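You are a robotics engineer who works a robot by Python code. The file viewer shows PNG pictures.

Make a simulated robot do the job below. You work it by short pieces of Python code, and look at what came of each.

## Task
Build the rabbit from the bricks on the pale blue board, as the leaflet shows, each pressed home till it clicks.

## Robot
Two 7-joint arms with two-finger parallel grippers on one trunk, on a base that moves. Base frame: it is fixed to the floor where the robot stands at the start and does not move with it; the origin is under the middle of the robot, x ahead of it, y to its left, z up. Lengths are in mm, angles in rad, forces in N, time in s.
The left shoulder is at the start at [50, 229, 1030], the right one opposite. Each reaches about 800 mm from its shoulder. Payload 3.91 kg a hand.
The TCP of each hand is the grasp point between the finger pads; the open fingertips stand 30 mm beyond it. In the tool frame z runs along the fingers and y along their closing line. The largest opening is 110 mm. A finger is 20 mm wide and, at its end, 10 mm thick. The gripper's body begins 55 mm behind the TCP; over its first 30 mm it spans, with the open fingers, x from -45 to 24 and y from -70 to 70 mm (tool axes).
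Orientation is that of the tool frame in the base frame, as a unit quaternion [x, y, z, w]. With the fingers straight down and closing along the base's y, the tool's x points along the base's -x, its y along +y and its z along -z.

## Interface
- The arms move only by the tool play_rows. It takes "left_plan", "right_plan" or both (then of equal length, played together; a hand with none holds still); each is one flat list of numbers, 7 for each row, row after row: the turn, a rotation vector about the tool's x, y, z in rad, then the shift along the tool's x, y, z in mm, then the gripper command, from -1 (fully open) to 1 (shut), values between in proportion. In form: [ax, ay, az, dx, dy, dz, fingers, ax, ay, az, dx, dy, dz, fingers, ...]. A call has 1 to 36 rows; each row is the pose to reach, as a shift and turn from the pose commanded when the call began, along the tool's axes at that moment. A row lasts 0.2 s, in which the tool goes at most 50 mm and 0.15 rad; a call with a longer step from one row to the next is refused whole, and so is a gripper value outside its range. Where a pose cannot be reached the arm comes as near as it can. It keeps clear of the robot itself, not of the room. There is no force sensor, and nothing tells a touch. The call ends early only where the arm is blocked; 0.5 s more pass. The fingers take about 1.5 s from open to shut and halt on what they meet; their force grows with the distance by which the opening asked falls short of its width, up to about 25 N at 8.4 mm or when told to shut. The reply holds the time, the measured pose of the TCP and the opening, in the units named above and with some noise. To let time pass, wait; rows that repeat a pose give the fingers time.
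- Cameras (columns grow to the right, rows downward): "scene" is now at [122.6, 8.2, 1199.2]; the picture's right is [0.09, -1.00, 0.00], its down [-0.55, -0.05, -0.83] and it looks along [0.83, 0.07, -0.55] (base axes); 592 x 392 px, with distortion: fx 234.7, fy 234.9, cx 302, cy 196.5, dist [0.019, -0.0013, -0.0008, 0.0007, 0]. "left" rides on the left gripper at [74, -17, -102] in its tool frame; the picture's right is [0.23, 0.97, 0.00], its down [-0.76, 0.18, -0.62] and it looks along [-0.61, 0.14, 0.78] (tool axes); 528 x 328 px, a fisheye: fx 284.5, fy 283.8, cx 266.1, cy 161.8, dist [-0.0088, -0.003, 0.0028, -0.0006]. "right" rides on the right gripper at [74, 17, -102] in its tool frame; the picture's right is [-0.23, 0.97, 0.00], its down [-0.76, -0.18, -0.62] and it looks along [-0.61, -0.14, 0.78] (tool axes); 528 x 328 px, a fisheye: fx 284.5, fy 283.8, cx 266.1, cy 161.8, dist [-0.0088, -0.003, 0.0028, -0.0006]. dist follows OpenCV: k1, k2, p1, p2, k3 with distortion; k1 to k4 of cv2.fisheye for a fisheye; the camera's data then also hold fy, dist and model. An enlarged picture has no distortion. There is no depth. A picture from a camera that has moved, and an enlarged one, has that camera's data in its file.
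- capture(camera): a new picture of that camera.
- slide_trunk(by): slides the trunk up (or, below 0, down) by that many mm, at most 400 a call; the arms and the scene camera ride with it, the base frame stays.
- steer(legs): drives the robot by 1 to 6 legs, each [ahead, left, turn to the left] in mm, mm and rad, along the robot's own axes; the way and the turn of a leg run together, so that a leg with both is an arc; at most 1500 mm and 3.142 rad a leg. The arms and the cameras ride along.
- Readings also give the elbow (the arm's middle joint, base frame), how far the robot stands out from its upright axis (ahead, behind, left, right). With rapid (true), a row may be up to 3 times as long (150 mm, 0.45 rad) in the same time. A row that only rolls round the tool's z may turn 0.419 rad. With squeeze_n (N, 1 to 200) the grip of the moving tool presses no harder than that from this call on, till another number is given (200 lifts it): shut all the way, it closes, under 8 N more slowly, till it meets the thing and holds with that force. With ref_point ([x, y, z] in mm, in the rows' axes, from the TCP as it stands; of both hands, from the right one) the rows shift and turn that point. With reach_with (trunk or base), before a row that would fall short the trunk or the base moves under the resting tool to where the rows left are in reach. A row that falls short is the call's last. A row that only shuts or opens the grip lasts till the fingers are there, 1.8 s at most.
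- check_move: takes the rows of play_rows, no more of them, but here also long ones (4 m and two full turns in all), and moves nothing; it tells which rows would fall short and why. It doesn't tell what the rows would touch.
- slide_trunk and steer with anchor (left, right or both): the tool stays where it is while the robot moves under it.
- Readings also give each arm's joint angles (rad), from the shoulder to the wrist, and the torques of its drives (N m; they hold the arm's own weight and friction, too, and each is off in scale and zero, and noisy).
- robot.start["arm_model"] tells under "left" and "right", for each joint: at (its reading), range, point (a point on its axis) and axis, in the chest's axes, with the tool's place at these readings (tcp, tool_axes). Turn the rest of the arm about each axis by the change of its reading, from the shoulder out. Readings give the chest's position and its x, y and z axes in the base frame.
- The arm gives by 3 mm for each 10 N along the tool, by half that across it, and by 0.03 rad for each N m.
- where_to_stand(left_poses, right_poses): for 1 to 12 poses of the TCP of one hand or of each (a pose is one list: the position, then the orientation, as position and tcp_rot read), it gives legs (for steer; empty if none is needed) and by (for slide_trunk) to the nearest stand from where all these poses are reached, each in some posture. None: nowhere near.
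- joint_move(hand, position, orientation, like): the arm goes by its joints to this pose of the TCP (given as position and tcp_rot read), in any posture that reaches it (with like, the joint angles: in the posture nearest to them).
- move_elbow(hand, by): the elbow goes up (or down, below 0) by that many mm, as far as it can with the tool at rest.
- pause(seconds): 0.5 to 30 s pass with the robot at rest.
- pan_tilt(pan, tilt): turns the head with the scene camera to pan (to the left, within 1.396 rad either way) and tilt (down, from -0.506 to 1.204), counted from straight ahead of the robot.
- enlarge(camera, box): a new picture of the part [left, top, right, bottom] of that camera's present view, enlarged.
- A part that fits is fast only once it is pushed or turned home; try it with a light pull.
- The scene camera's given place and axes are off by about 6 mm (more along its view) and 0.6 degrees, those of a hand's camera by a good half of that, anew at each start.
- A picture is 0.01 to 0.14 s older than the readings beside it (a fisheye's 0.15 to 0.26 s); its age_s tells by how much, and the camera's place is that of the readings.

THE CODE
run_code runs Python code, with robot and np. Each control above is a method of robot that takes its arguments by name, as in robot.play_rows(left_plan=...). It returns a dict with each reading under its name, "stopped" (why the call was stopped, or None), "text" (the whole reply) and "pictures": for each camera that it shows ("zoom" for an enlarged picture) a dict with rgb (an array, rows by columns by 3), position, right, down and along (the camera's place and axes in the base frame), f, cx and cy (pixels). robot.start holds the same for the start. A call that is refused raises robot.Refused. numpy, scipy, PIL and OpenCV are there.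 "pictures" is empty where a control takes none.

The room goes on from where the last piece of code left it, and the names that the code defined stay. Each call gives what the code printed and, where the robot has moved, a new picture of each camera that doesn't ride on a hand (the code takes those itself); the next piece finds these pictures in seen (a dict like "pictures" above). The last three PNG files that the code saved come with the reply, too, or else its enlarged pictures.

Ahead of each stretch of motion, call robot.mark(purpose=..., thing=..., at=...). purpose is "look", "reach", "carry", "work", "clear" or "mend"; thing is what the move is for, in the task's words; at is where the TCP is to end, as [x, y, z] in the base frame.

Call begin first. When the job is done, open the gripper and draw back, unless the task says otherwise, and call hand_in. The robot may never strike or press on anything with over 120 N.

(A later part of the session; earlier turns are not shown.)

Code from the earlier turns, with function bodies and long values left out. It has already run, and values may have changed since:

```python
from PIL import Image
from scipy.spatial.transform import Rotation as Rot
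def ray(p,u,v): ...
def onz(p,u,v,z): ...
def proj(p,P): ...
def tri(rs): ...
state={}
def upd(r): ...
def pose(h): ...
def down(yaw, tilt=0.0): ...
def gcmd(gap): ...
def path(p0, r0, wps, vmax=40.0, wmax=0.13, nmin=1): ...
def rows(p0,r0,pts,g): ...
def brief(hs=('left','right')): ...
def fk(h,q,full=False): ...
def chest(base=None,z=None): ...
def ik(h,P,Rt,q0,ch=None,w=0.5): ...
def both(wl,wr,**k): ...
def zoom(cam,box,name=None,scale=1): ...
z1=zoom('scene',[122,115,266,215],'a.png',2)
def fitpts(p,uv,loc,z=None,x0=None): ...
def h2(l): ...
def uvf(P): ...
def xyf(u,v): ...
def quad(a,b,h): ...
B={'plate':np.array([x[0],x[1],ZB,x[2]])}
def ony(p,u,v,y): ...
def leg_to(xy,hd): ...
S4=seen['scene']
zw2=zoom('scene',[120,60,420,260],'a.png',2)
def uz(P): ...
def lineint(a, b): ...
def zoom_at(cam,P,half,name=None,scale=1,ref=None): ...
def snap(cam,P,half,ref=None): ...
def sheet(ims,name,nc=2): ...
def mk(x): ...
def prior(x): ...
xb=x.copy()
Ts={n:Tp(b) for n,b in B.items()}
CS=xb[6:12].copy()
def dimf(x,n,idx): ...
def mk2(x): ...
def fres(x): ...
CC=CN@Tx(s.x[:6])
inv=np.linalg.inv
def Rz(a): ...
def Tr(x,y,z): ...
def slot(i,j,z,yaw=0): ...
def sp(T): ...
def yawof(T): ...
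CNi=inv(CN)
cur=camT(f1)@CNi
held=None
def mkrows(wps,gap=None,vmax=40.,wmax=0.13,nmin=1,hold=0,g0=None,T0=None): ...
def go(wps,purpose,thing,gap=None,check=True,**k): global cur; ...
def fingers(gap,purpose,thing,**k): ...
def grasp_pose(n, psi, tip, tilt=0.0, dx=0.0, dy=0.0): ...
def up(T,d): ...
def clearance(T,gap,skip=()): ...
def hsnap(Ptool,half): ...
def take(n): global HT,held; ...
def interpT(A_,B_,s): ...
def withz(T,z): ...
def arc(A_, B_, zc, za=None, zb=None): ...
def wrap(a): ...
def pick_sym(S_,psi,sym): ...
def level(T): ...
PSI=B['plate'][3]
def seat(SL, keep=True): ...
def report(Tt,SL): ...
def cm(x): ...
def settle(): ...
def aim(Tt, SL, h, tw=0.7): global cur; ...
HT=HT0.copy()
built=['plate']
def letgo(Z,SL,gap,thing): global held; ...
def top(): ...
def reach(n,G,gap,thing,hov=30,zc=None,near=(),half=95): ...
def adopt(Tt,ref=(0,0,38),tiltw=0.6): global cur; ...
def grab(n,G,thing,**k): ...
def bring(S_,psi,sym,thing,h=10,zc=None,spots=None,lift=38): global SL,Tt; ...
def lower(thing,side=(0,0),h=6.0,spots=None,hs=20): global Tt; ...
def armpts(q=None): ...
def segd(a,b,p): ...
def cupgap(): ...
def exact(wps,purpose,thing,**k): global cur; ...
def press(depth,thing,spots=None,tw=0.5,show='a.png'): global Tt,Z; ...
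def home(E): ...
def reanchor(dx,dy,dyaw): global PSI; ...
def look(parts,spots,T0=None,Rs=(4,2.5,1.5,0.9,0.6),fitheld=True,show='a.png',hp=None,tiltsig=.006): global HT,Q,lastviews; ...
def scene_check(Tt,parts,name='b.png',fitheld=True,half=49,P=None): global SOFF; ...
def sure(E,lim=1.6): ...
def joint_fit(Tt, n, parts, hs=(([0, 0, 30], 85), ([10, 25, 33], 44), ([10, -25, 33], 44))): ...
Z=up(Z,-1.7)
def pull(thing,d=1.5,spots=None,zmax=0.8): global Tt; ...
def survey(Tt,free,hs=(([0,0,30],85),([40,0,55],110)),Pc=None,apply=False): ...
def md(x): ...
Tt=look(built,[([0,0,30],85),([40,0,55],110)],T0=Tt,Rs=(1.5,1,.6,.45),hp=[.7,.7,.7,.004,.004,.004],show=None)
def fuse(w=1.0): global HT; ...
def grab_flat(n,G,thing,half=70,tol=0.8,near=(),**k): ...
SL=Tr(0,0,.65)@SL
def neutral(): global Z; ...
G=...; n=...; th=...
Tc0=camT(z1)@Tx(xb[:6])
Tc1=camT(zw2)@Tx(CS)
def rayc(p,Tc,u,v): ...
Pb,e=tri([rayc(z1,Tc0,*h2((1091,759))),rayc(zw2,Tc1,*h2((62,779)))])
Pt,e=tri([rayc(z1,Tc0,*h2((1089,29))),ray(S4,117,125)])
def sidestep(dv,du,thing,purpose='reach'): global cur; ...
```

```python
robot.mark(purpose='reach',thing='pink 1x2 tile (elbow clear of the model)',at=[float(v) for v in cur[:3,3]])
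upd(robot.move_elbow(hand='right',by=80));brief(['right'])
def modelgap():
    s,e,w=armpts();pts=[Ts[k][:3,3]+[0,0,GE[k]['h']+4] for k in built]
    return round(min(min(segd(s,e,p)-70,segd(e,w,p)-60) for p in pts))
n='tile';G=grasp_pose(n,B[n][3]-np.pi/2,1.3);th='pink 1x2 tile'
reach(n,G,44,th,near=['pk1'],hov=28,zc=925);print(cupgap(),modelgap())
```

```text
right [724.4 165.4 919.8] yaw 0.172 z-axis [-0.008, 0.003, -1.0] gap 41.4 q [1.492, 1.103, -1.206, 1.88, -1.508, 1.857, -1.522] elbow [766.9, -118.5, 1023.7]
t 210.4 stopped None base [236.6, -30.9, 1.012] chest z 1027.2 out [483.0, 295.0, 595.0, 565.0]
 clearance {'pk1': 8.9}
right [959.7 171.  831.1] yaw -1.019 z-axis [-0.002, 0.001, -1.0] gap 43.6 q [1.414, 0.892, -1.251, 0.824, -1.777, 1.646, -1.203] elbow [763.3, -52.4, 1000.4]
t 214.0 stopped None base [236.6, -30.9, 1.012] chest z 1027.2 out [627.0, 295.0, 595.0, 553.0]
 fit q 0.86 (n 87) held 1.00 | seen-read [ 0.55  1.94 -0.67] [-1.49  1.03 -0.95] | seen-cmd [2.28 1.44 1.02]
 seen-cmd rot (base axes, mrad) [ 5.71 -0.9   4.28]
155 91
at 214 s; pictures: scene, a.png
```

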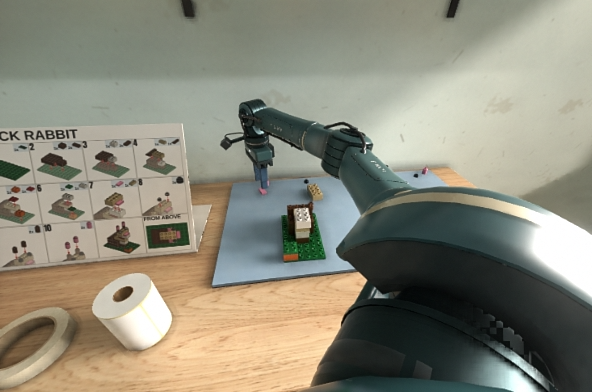

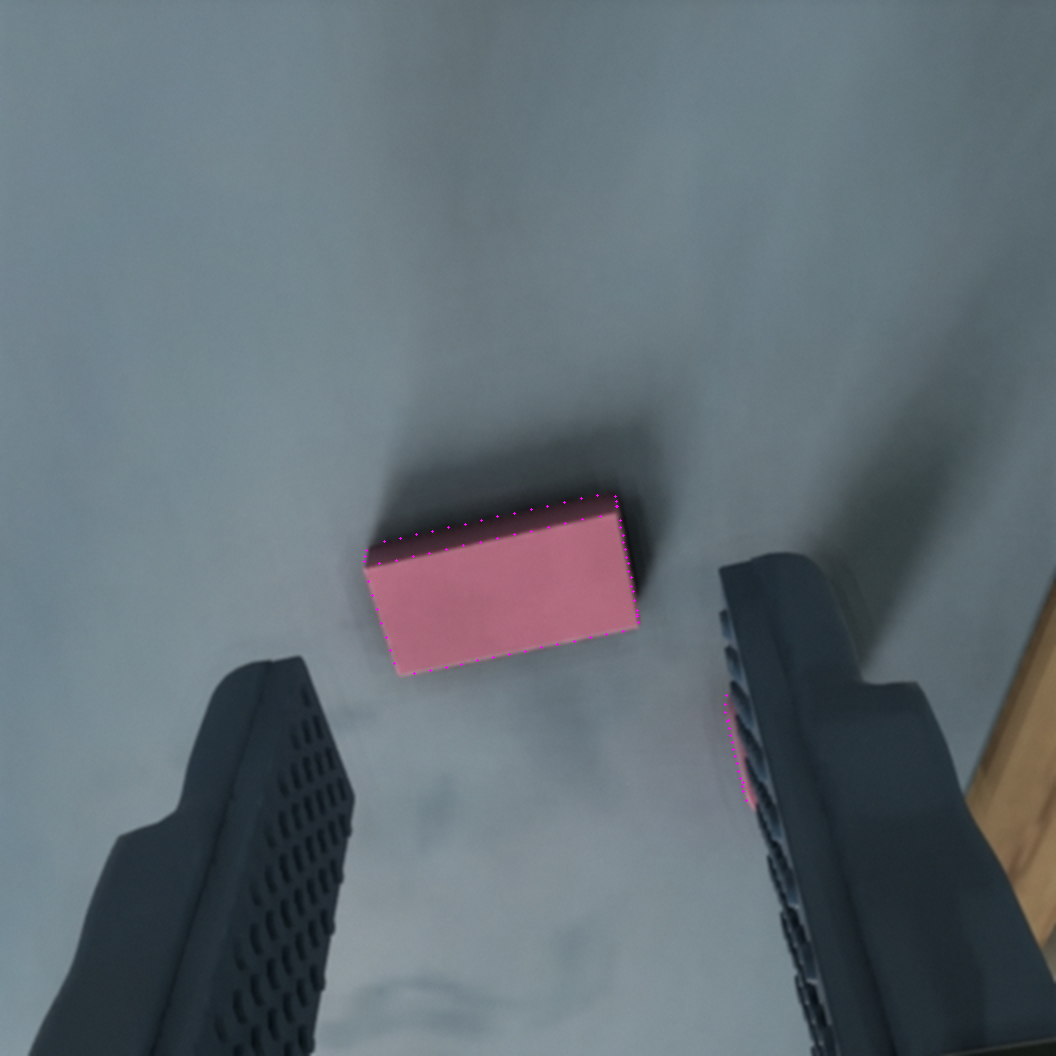

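```python
grab_flat(n,G,th,half=60)
bring(slot(7,2.5,89.6+.8,np.pi/2),PSI,2,th,h=14)
if Q['q']>0.78 and Q['tilt']<14:
    E=lower(th);scene_check(Tt,built);sure(E)
```

```text
fit q 0.94 (n 72) held 1.00 | seen-read [-0.52  1.42 -0.34] [-0.46 -0.2   0.67] | seen-cmd [-0.4   0.4   0.21]
 tips off (tool axes) [ 0.51 -0.11 -0.21]
 seen-cmd rot (base axes, mrad) [-0.73 -1.36 -2.53]
 gap 31.2 in hand [-0.51  0.11 31.51]
right [728.2  24.1 905. ] yaw 0.176 z-axis [0.002, 0.0, -1.0] gap 31.2 q [1.382, 1.62, -1.134, 2.22, -1.414, 1.761, -1.688] elbow [725.1, -270.0, 1037.6]
t 220.5 stopped None base [236.6, -30.9, 1.012] chest z 1027.2 out [452.0, 295.0, 595.0, 602.0]
[5.03, 1.54, 5.37, -0.52, -0.01, -0.15, -0.03]
 fit q 0.80 (n 2168) held 0.95 | seen-read [ 1.68 -2.17 -0.54] [-0.51 -2.   -5.11] | seen-cmd [ 0.21 -1.23 -0.97]
 part in slot frame: xyz [-1.25 -0.83 11.71] rot mrad [6.64 0.76 3.86]
 in hand [-1.3   0.11 32.83]
 fit q 0.83 (n 2102) held 1.00 | seen-read [ 0.56 -0.33  0.24] [-0.79 -2.2  -4.83] | seen-cmd [-0.03  1.08 -0.4 ]
 part in slot frame: xyz [ 1.05 -0.16  5.29] rot mrad [8.86 0.39 2.81]
 in hand [-1.44  0.11 33.13]
 scene q 0.77: held is off by [0.67 0.72 0.84] [(0, 'tile', 41, 0.08, 0.98)]
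 NOT sure {'q': 0.8263510941960038, 'qh': 1.0, 'tilt': np.float64(2.1967927834258267)}
at 222 s; pictures: scene, c.png, a.png, b.png
```

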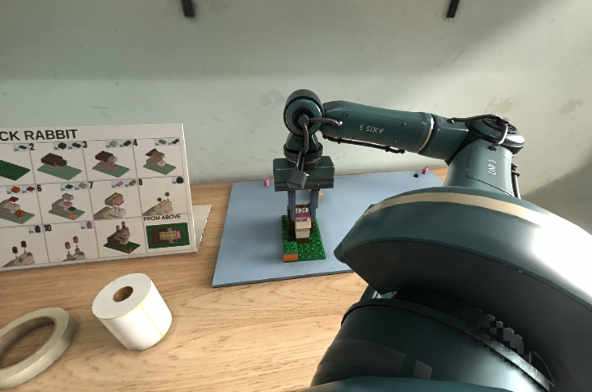

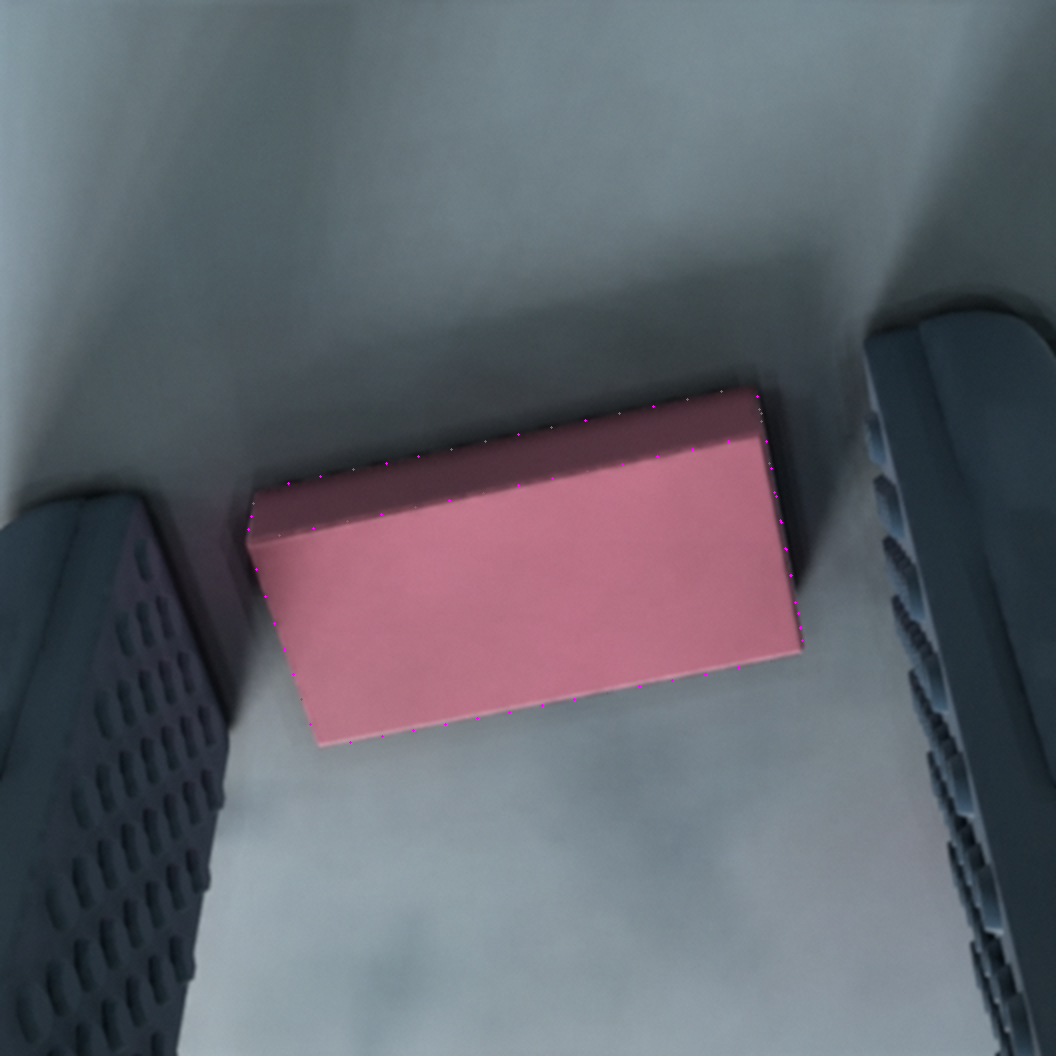

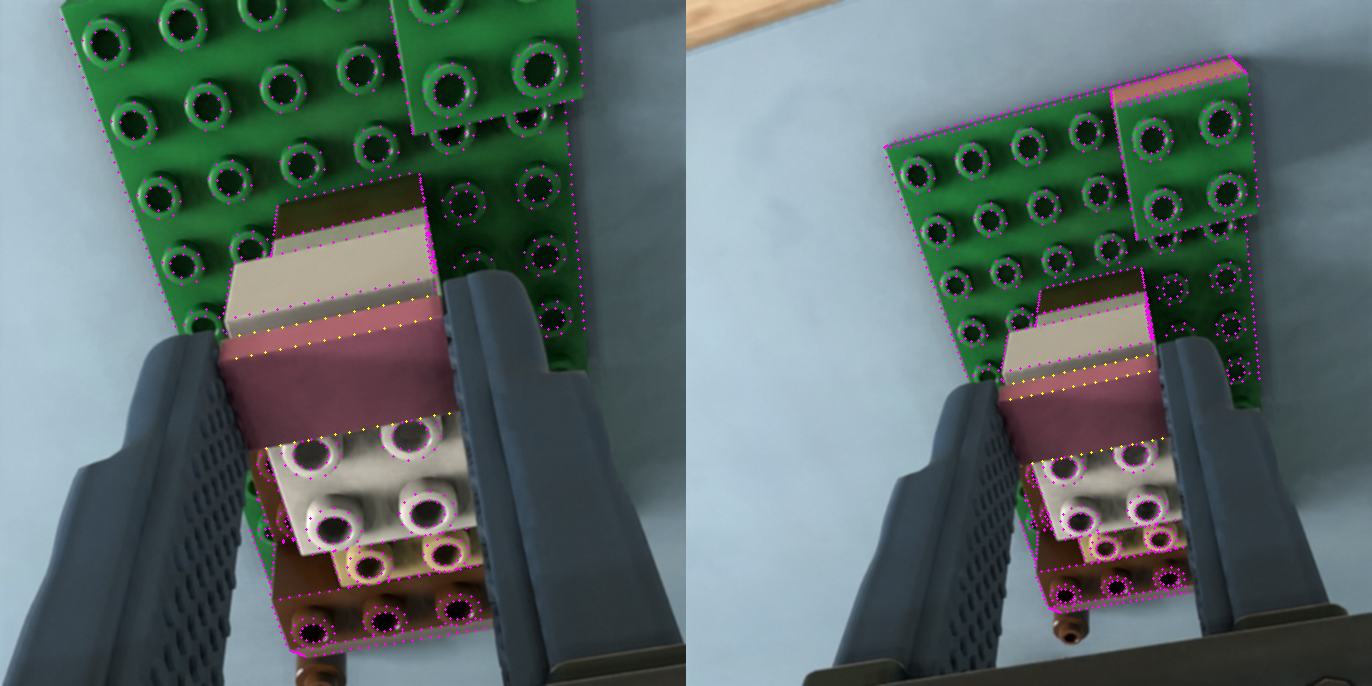

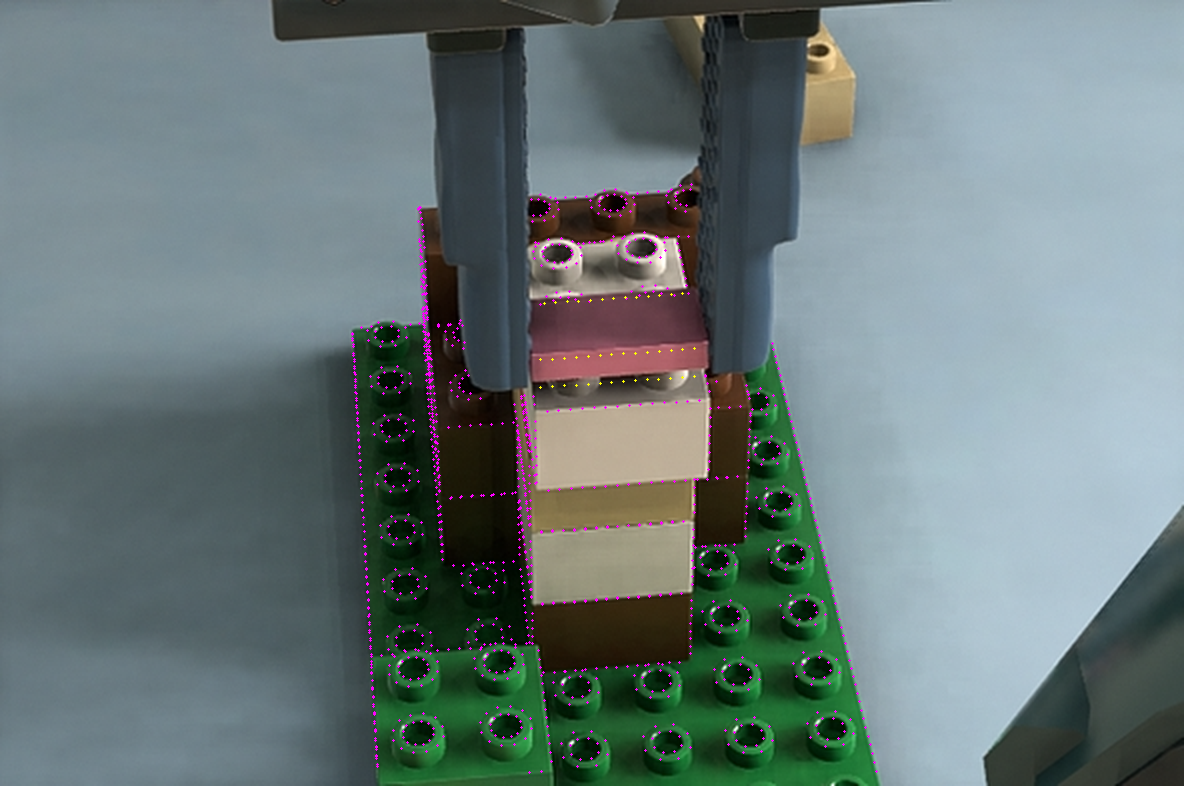

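```python
def alongray(t,y=None):
    global HT
    d=HT[:3,3]-CC[:3,3];d/=np.linalg.norm(d);HT=Tr(*(t*d))@HT
    if y is not None: HT[1,3]=y
alongray(-2.6,y=-0.05);print(HT[:3,3]);E=report(Tt,SL);scene_check(Tt,built)
def look_fixed(spots=None,T0=None,show='a.png',Rs=(2,1,.6,.45)):
    # the held part's pose in the hand is kept; only the hand is located
    return look(built,spots or [([0,0,30],85),([40,0,55],110)],T0=T0,Rs=Rs,fitheld=False,show=show)
def press_small(depth,thing,spots=None,tw=0.3):
    global Tt,Z
    h0=(inv(SL)@Tt@HT)[2,3];Z=aim(Tt,SL,0,tw=tw)
    hs=[min(h0,6),4.0]+list(np.linspace(4.0,-depth,int(np.ceil((depth+4)/2.6))+1)[1:])
    exact([up(Z,h) for h in hs],'work',thing+' (press home)');settle();print(state['right_joint torques'])
    Tt=look_fixed(spots,T0=Z);E=report(Tt,SL);neutral();return E
if np.linalg.norm(SOFF[0][[0,2]])<0.5:
    E=press_small(5,th);scene_check(Tt,built)
    z_=hsnap([8,0,33],44);Image.fromarray(z_['rgb']).resize((900,900),Image.LANCZOS).save('c.png')
```

```text
[-0.16 -0.05 30.88]
 part in slot frame: xyz [0.89 1.12 7.54] rot mrad [8.86 0.39 2.81]
 scene q 0.77: held is off by [0.1  0.76 0.18] [(0, 'tile', 41, 0.1, 0.98)]
[2.5, 2.17, 2.81, -0.22, -0.19, -0.14, -0.03]
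 fit q 0.85 (n 2037) held 1.00 | seen-read [ 1.13  0.29 -0.29] [ 0.68  0.95 -5.17] | seen-cmd [-0.18  0.15  4.8 ]
 part in slot frame: xyz [ 0.21  0.11 -0.2 ] rot mrad [ 4.91 -0.67 -5.17]
 scene q 0.79: held is off by [0.03 0.07 0.04] [(0, 'tile', 42, 0.1, 0.93)]
at 224 s; pictures: scene, a.png, b.png, c.png
```

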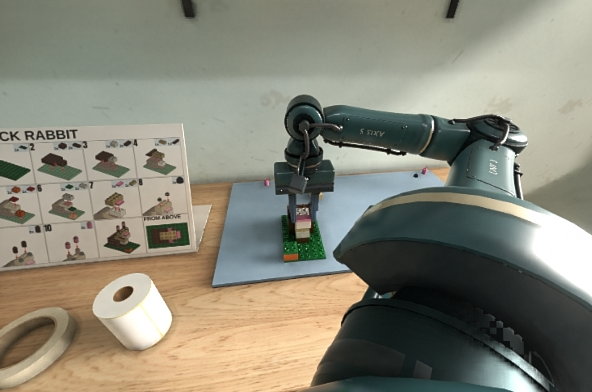

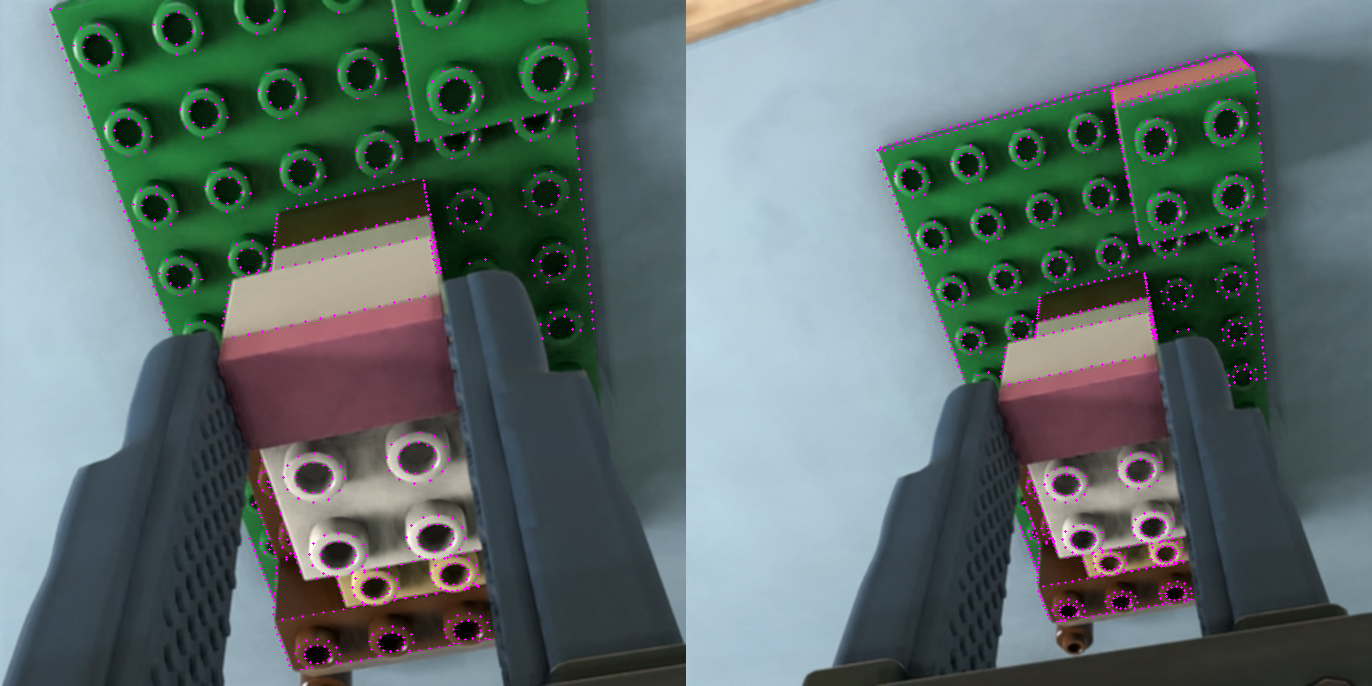

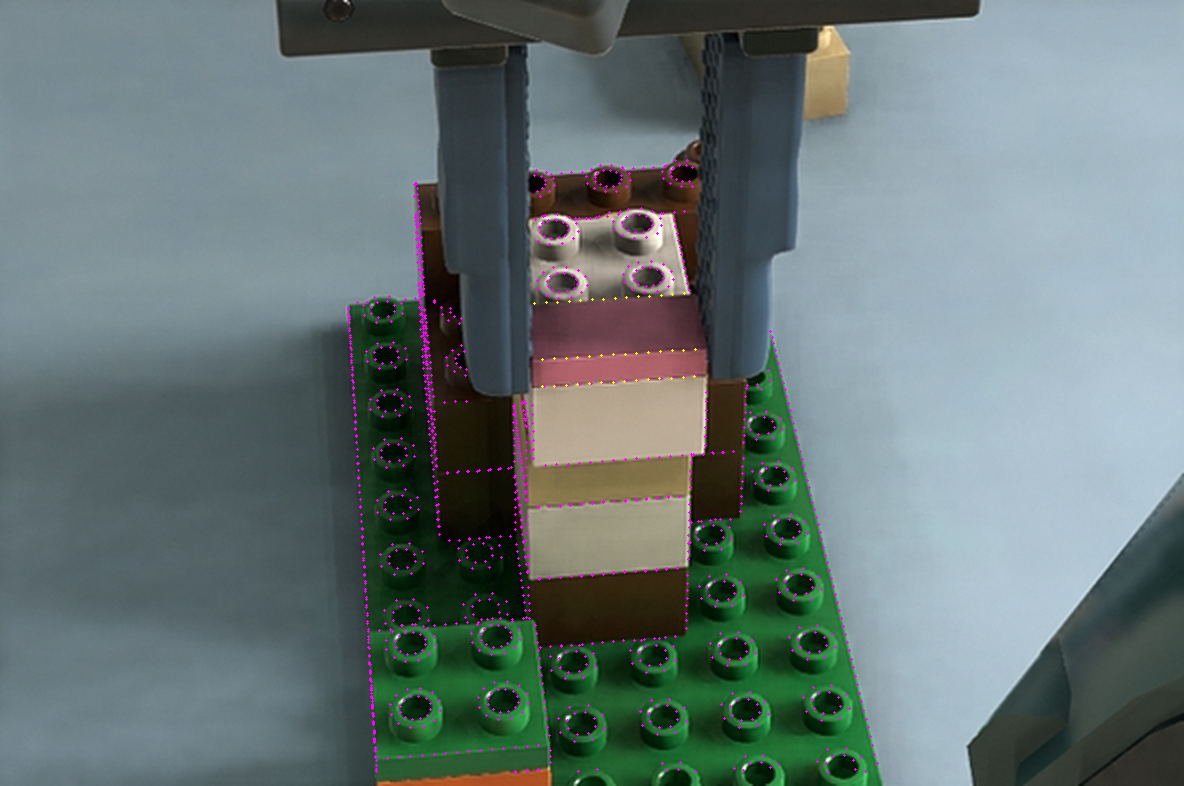

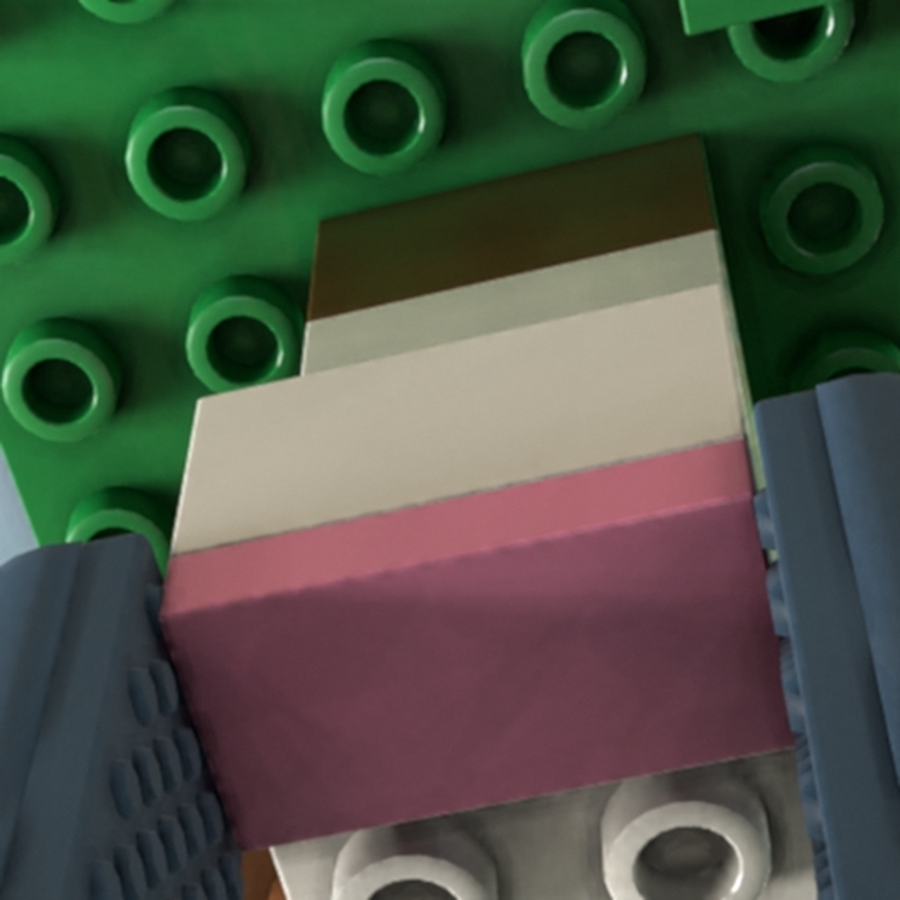

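```python
def pull_small(thing,d=1.0,spots=None):
    global Tt
    z0=(inv(SL)@Tt@HT)[2,3]
    exact([up(Z,-1),up(Z,d)],'work',thing+' (light pull)');settle()
    Tt=look_fixed(spots,T0=Tt,show='c.png');E=report(Tt,SL);ok=E[2,3]<z0+0.4
    print(' HOLDS' if ok else ' NOT SURE');return ok
def letgo(Z,SL,gap,thing,dip=0.8):
    global held
    exact([up(Z,-dip)]+([up(Z,-dip),up(Z,-0.6)] if dip>1 else []),'clear',thing)
    fingers(gap,'clear',thing)
    Ts[held]=SL.copy();built.append(held);held=None
if pull_small(th):
    letgo(Z,SL,42,th,dip=3.5)
    n='tan1';G=grasp_pose(n,B[n][3]-np.pi/2,8.5);th='tan 2x4 brick'
    reach(n,G,76,th,near=['bc1','bk1']);print(cupgap(),modelgap())
```

```text
fit q 0.86 (n 2042) held 1.00 | seen-read [-0.72  1.13 -1.43] [ -0.9  -13.14  -3.62] | seen-cmd [-0.54  0.13 -0.91]
 part in slot frame: xyz [ 0.23  0.11 -0.1 ] rot mrad [-6.54  0.1  -3.82]
 HOLDS
 clearance {}
right [952.5  -1.9 839.2] yaw -1.244 z-axis [0.003, 0.0, -1.0] gap 76.2 q [1.278, 1.442, -1.232, 1.328, -1.62, 1.607, -1.007] elbow [745.9, -221.3, 1019.9]
t 230.5 stopped None base [236.6, -30.9, 1.012] chest z 1029.7 out [489.0, 295.0, 595.0, 644.0]
 fit q 0.95 (n 320) held 1.00 | seen-read [ 0.38 -1.16 -0.51] [0.3  6.37 1.42] | seen-cmd [-0.18 -4.23  0.36]
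 seen-cmd rot (base axes, mrad) [  8.73   1.13 -10.44]
109 169
at 231 s; pictures: scene, c.png, a.png
```

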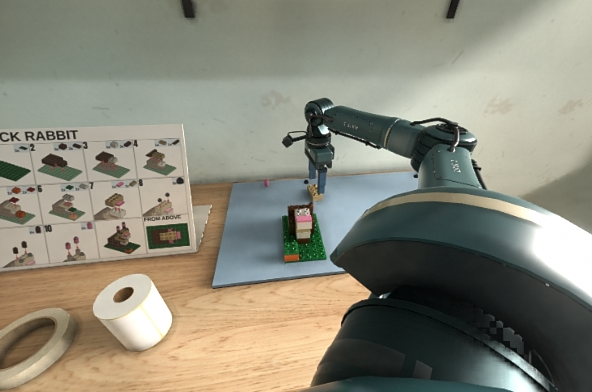

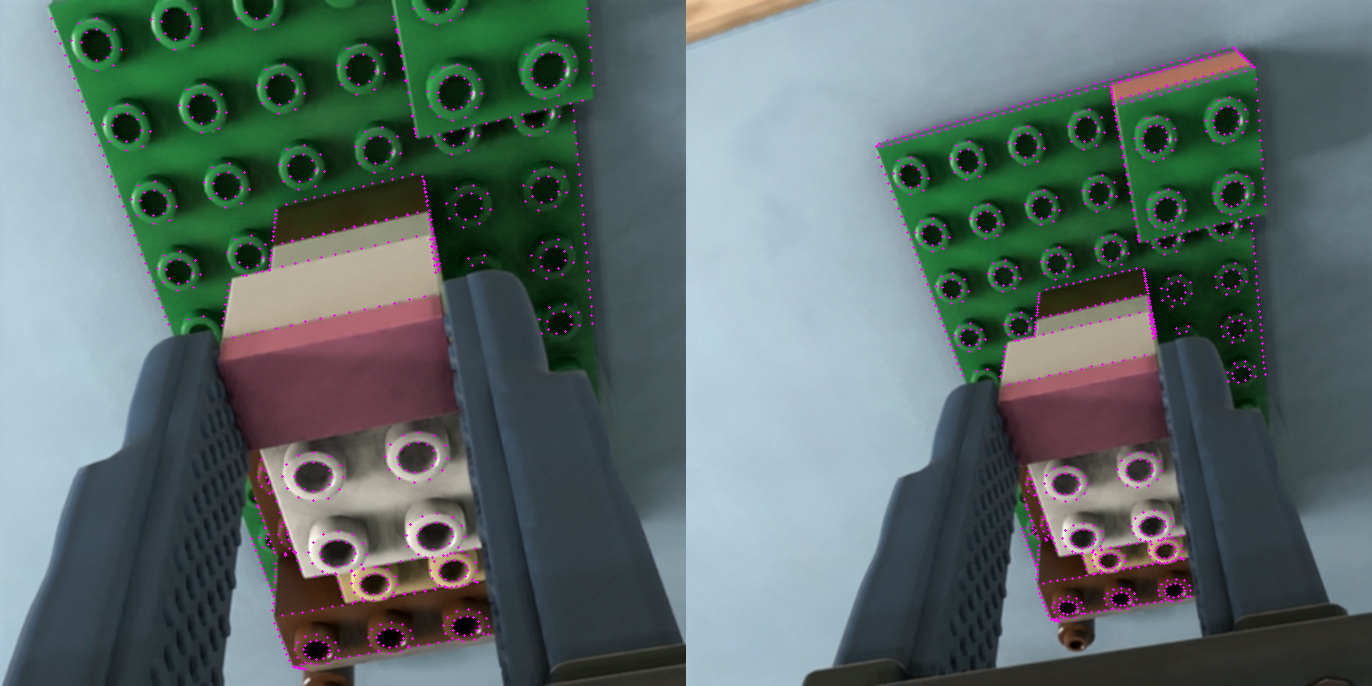

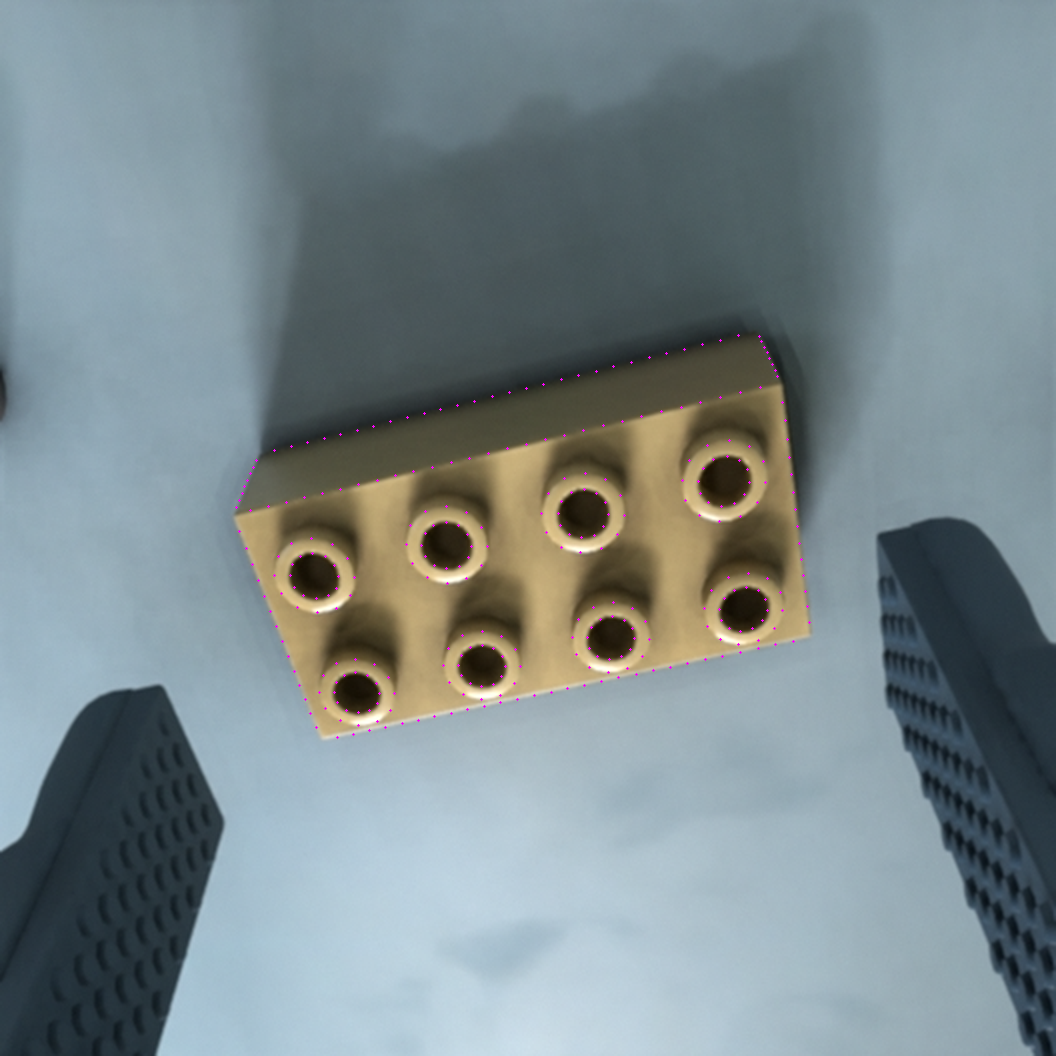

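```python
grab(n,G,th)
bring(slot(5.5,2.5,89.6+.8,np.pi/2),PSI,2,th,h=16)
if Q['q']>0.78 and Q['tilt']<14:
    E=lower(th,side=(2.0,0),h=7.5,hs=11);scene_check(Tt,built);sure(E)
```

```text
gap 62.4
right [749.4  31.  915.2] yaw 0.184 z-axis [0.003, -0.006, -1.0] gap 62.4 q [1.337, 1.58, -1.072, 2.128, -1.431, 1.801, -1.751] elbow [731.7, -260.5, 1036.5]
t 236.6 stopped None base [236.6, -30.9, 1.012] chest z 1029.7 out [452.0, 295.0, 595.0, 600.0]
[5.44, 3.08, 5.36, -0.24, -0.03, -0.14, 0.01]
 fit q 0.79 (n 1520) held 0.94 | seen-read [ 1.49  0.26 -0.36] [-2.01  1.79 -4.23] | seen-cmd [-1.18  2.71 -0.39]
 part in slot frame: xyz [ 2.6  -0.31 14.96] rot mrad [ 5.89  1.05 13.89]
 in hand [-0.97 -0.05 39.15]
 fit q 0.72 (n 1619) held 0.95 | seen-read [ 1.83 -0.36  0.08] [-10.67   1.19  -8.41] | seen-cmd [ 0.34 -1.18  0.08]
 part in slot frame: xyz [-0.77 -0.36  7.76] rot mrad [ -0.01 -11.74   3.98]
 in hand [-0.94  0.02 38.97]
 scene q 0.78: held is off by [0.23 1.36 0.39] [(0, 'tan1', 286, 0.16, 0.75)]
 NOT sure {'q': 0.7243977764051883, 'qh': 0.9452830188679245, 'tilt': np.float64(10.67412269033863)}
at 238 s; pictures: scene, a.png, b.png
```

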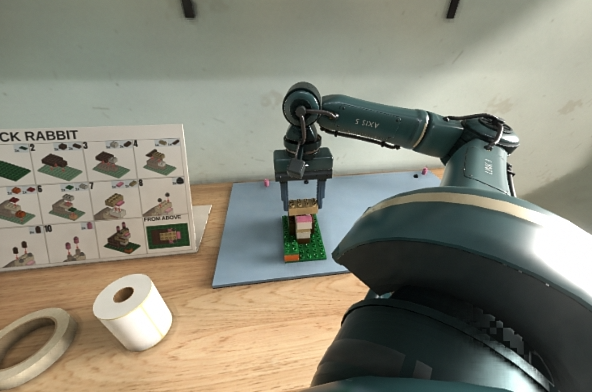

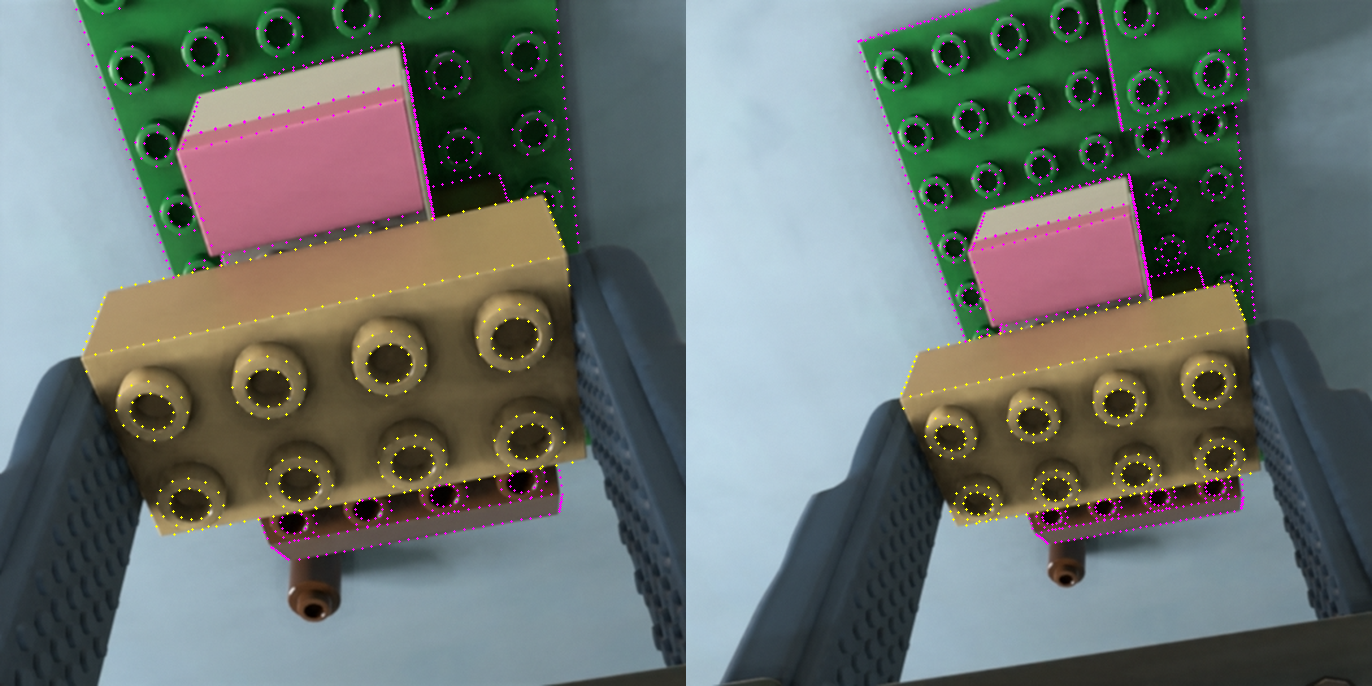

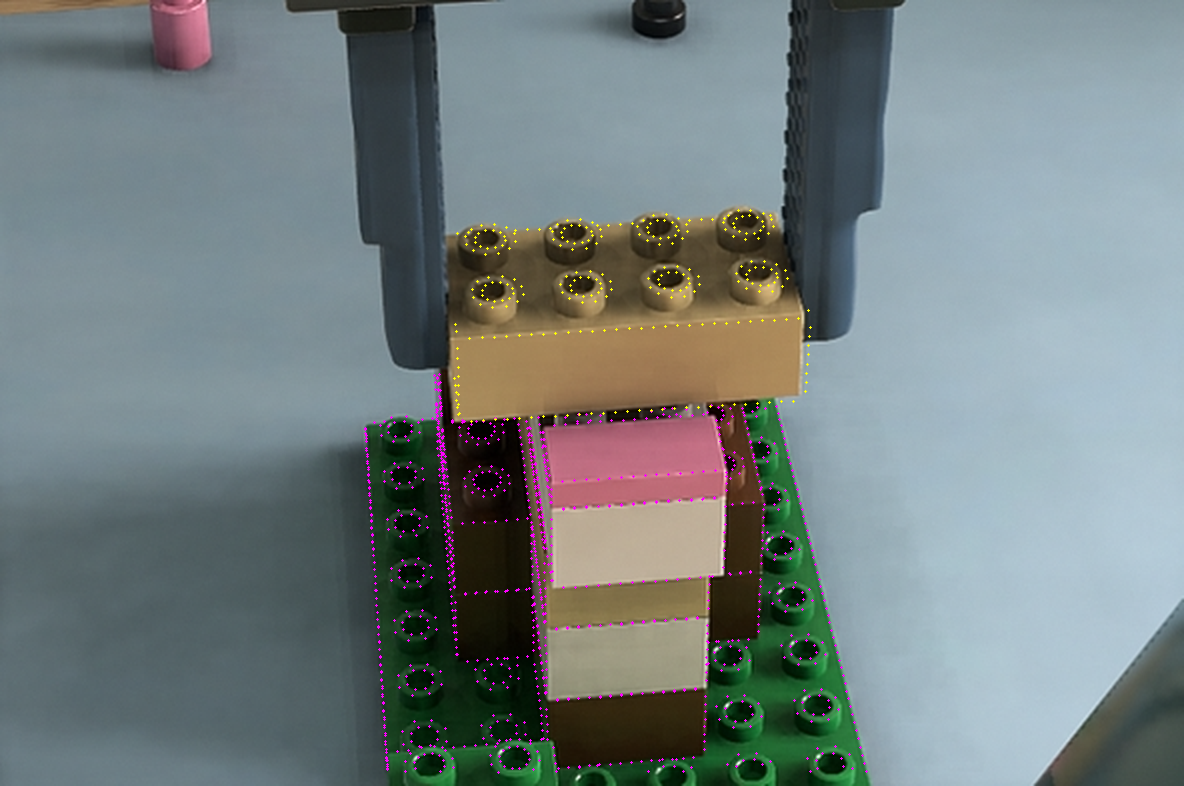

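```python
def relook(T0,spots=None,fitheld=True,show='a.png'):
    global HT,Q
    spots=spots or [([0,0,30],85),([40,0,55],110)]
    vs=[hsnap(P,h) for P,h in spots];gap=state['right_finger_gap'];Tread=camT(vs[0])@CNi
    c=Ts['plate'][:3,3]+[0,0,10];res=[]
    for a,b in [(0,0),(-12,0),(12,0),(0,12),(0,-12)]:
        Tv=Tr(*c)@T4([0,0,0],Rot.from_rotvec(Ts['plate'][:3,:3]@[a/1e3,b/1e3,0]))@Tr(*-c)@T0
        def model(x,Tv=Tv):
            T=Tv@Tx(x[:6]);TT=dict(Ts)
            if held: TT[held]=T@HT
            for p in vs: p['occ']=[(T,handprims(gap))]
            return [T@CC]*len(vs),[TT]*len(vs)
        x,info=fit(vs,model,np.zeros(6),[built]*len(vs),Rs=(1,.7,.5,.4),xs=[1,1,1,.005,.005,.005],prior=lambda x:x/np.array([3,3,3,.01,.01,.01]))
        q=sum(i[2]*i[4] for i in info)/sum(i[2] for i in info);T=Tv@Tx(x)
        res.append((q,T,model,x));print('  start',a,b,'q %.3f'%q,(inv(SL)@T@HT)[:3,3] if held else T[:3,3])
    q,T,model,x=max(res,key=lambda r:r[0]);Tc,TT=model(x)
    d=Rot.from_matrix((inv(Tread)@T)[:3,:3]).as_rotvec()*1000;Q.update(q=q,tilt=np.abs(d[:2]).max());print(' seen-read',T[:3,3]-Tread[:3,3],d)
    if show: sheet([overlay(p,Tc[0],TT[0],built+([held] if held else []),1.3,{held:(255,255,0)}) for p in vs],show)
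    return T
Tt=relook(Tt);E=report(Tt,SL);scene_check(Tt,built);sure(E)
```

```text
start 0 0 q 0.730 [-0.77 -0.36  7.76]
  start -12 0 q 0.778 [ 0.24 -0.31  7.92]
  start 12 0 q 0.727 [-0.78 -0.36  7.76]
  start 0 12 q 0.730 [-0.77 -0.36  7.76]
  start 0 -12 q 0.731 [-0.77 -0.35  7.76]
 seen-read [1.5  1.04 0.24] [ 0.34  0.94 -5.62]
 part in slot frame: xyz [ 0.24 -0.31  7.92] rot mrad [-0.19 -0.74  1.18]
 scene q 0.78: held is off by [0.29 0.17 0.38] [(0, 'tan1', 270, 0.14, 0.83)]
 NOT sure {'q': 0.7777307692307692, 'qh': 0.9452830188679245, 'tilt': np.float64(0.9360290001096151)}
at 238 s; pictures: a.png, b.png
```

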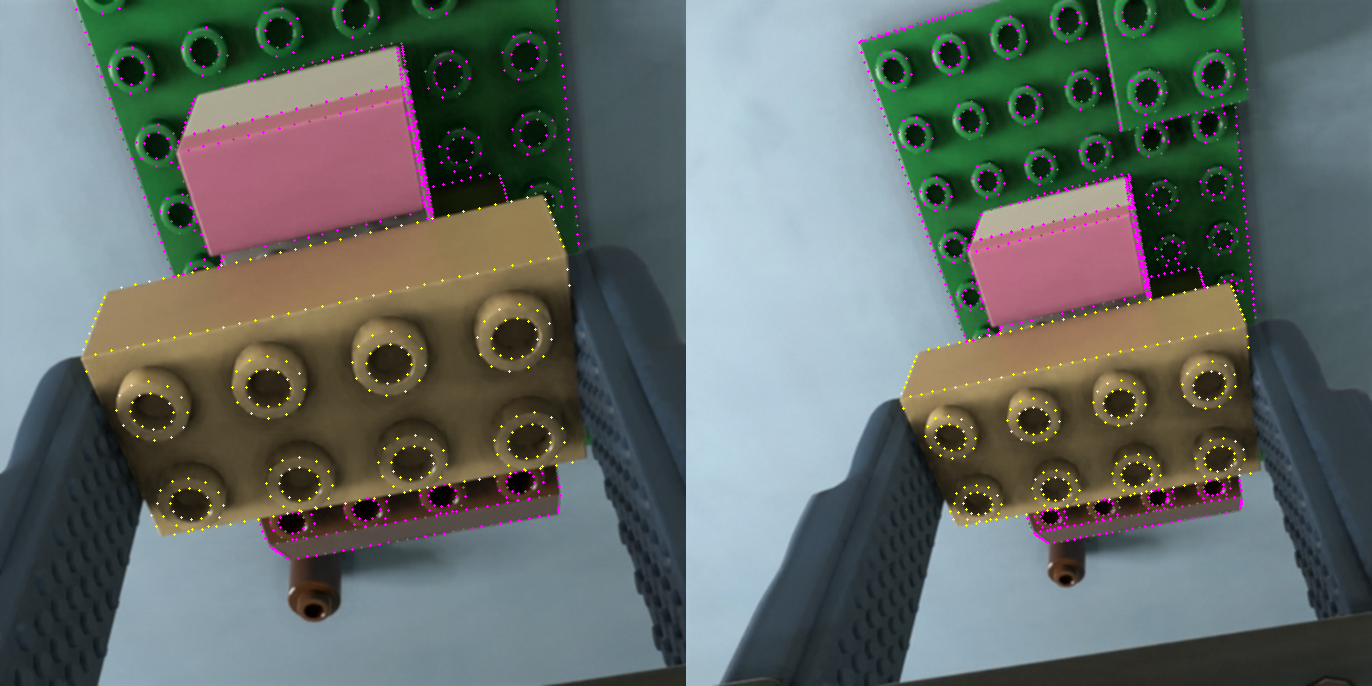

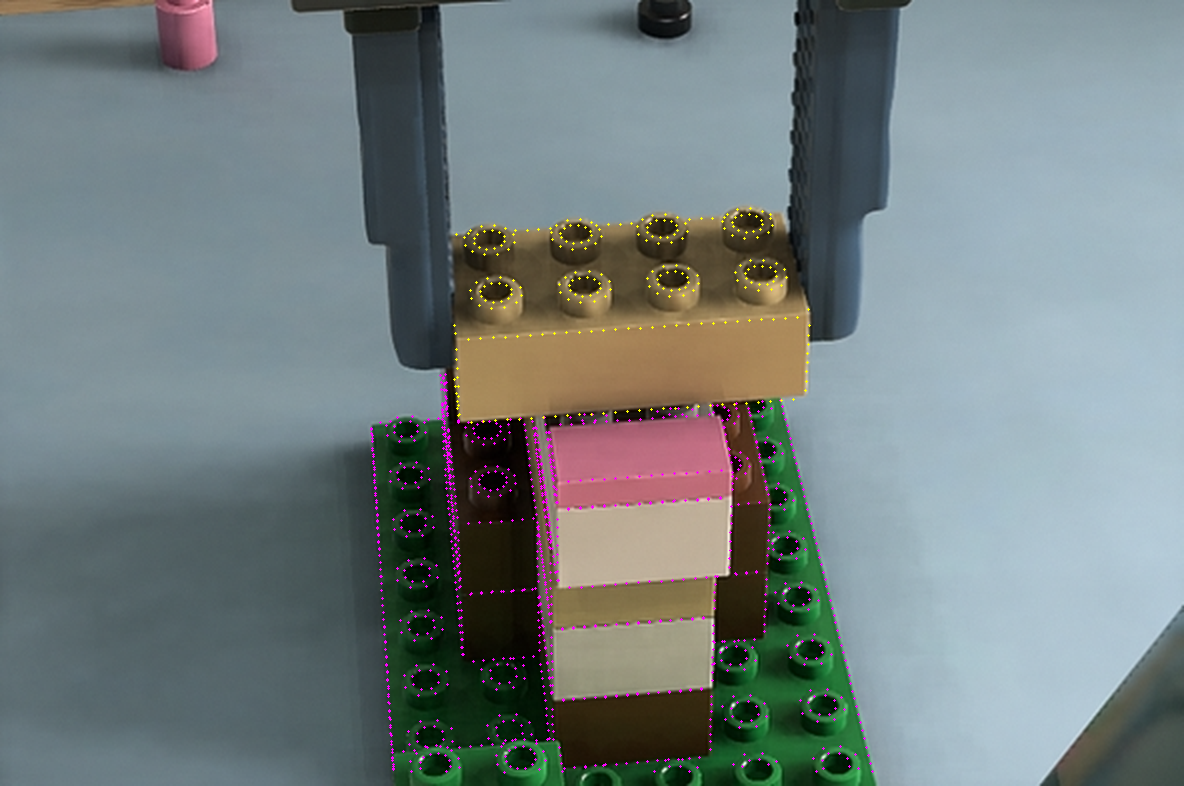

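```python
from scipy.spatial import cKDTree
src=open('fitlib.py').read()
a=src.index('def fit(');b=src.index('def overlay')
fs=src[a:b].replace("""            for n in names[vi]:
                occ=near_occ(n,Tss[vi],Tcs[vi][:3,3])+p.get('occ',[])
                m=search(p,samples(p,Tcs[vi],n,Tss[vi][n],occ,kinds),R)
""","""            SS={n:samples(p,Tcs[vi],n,Tss[vi][n],near_occ(n,Tss[vi],Tcs[vi][:3,3])+p.get('occ',[]),kinds) for n in names[vi]}
            SS=unambiguous(SS,Tss[vi])
            for n in names[vi]:
                m=search(p,SS[n],R)
""")
exec(fs)
def unambiguous(SS,TT):
    # drops straight-edge samples that have another, parallel edge close beside them in the picture
    ks=[k for k in SS if len(SS[k]['uv'])]
    if not ks: return SS
    uv=np.concatenate([SS[k]['uv'] for k in ks]);t=np.concatenate([SS[k]['t'] for k in ks]);sc=np.concatenate([SS[k]['sc'] for k in ks])
    W=np.concatenate([ap(TT[k],SS[k]['P']) for k in ks]);K=np.concatenate([SS[k]['K'] for k in ks])
    bad=np.zeros(len(uv),bool);pr=cKDTree(uv).query_pairs(2.2*np.median(sc),output_type='ndarray')
    if len(pr):
        i,j=pr.T;d=uv[j]-uv[i];nd=np.abs(d[:,0]*t[i,1]-d[:,1]*t[i,0])/sc[i]
        m=(K[i]<3)&(K[j]<3)&(np.abs((t[i]*t[j]).sum(1))>0.97)&(nd<1.2)&(np.linalg.norm(W[i]-W[j],axis=1)>4.5)
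        bad[i[m]]=True;bad[j[m]]=True
    o=0;out=dict(SS)
    for k in ks:
        L=len(SS[k]['uv']);out[k]={a:v[~bad[o:o+L]] for a,v in SS[k].items()};o+=L
    return out
Tt=look(built,[([0,0,30],85),([40,0,55],110)],T0=Tt,Rs=(1.5,1,.6,.45),hp=[.7,.7,.7,.004,.004,.004],show=None);E=report(Tt,SL);scene_check(Tt,built)
if sure(E):
    SL0=SL.copy();SL=SL0@Tr(0,-0.4,0)
    E=press(9.5,th);SL=SL0;neutral();E=report(Tt,SL);scene_check(Tt,built)
```

```text
fit q 0.84 (n 1158) held 0.94 | seen-read [1.54 1.01 0.2 ] [-0.53  0.98 -6.12] | seen-cmd [0.05 0.19 0.2 ]
 part in slot frame: xyz [ 0.25 -0.34  7.9 ] rot mrad [-1.57 -2.53  2.35]
 scene q 0.85: held is off by [0.27 0.16 0.34] [(0, 'tan1', 261, 0.13, 0.85)]
 sure {'q': 0.8449309153713298, 'qh': 0.940188679245283, 'tilt': np.float64(0.9818610442695567)}
[-2.39, 0.62, -2.59, 0.6, 0.04, -0.61, 0.01]
 fit q 0.86 (n 1235) held 0.97 | seen-read [ 2.79  1.13 -0.52] [-1.68  0.73 -6.27] | seen-cmd [ 0.19 -0.72 12.53]
 part in slot frame: xyz [-0.45 -0.29  3.55] rot mrad [ -7.56 -10.38   1.71]
 in hand [-0.81  0.07 38.43]
 part in slot frame: xyz [-0.45 -0.69  3.55] rot mrad [ -7.56 -10.38   1.71]
 scene q 0.83: held is off by [0.21 0.15 0.27] [(0, 'tan1', 253, 0.12, 0.84)]
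at 240 s; pictures: scene, a.png, b.png
```

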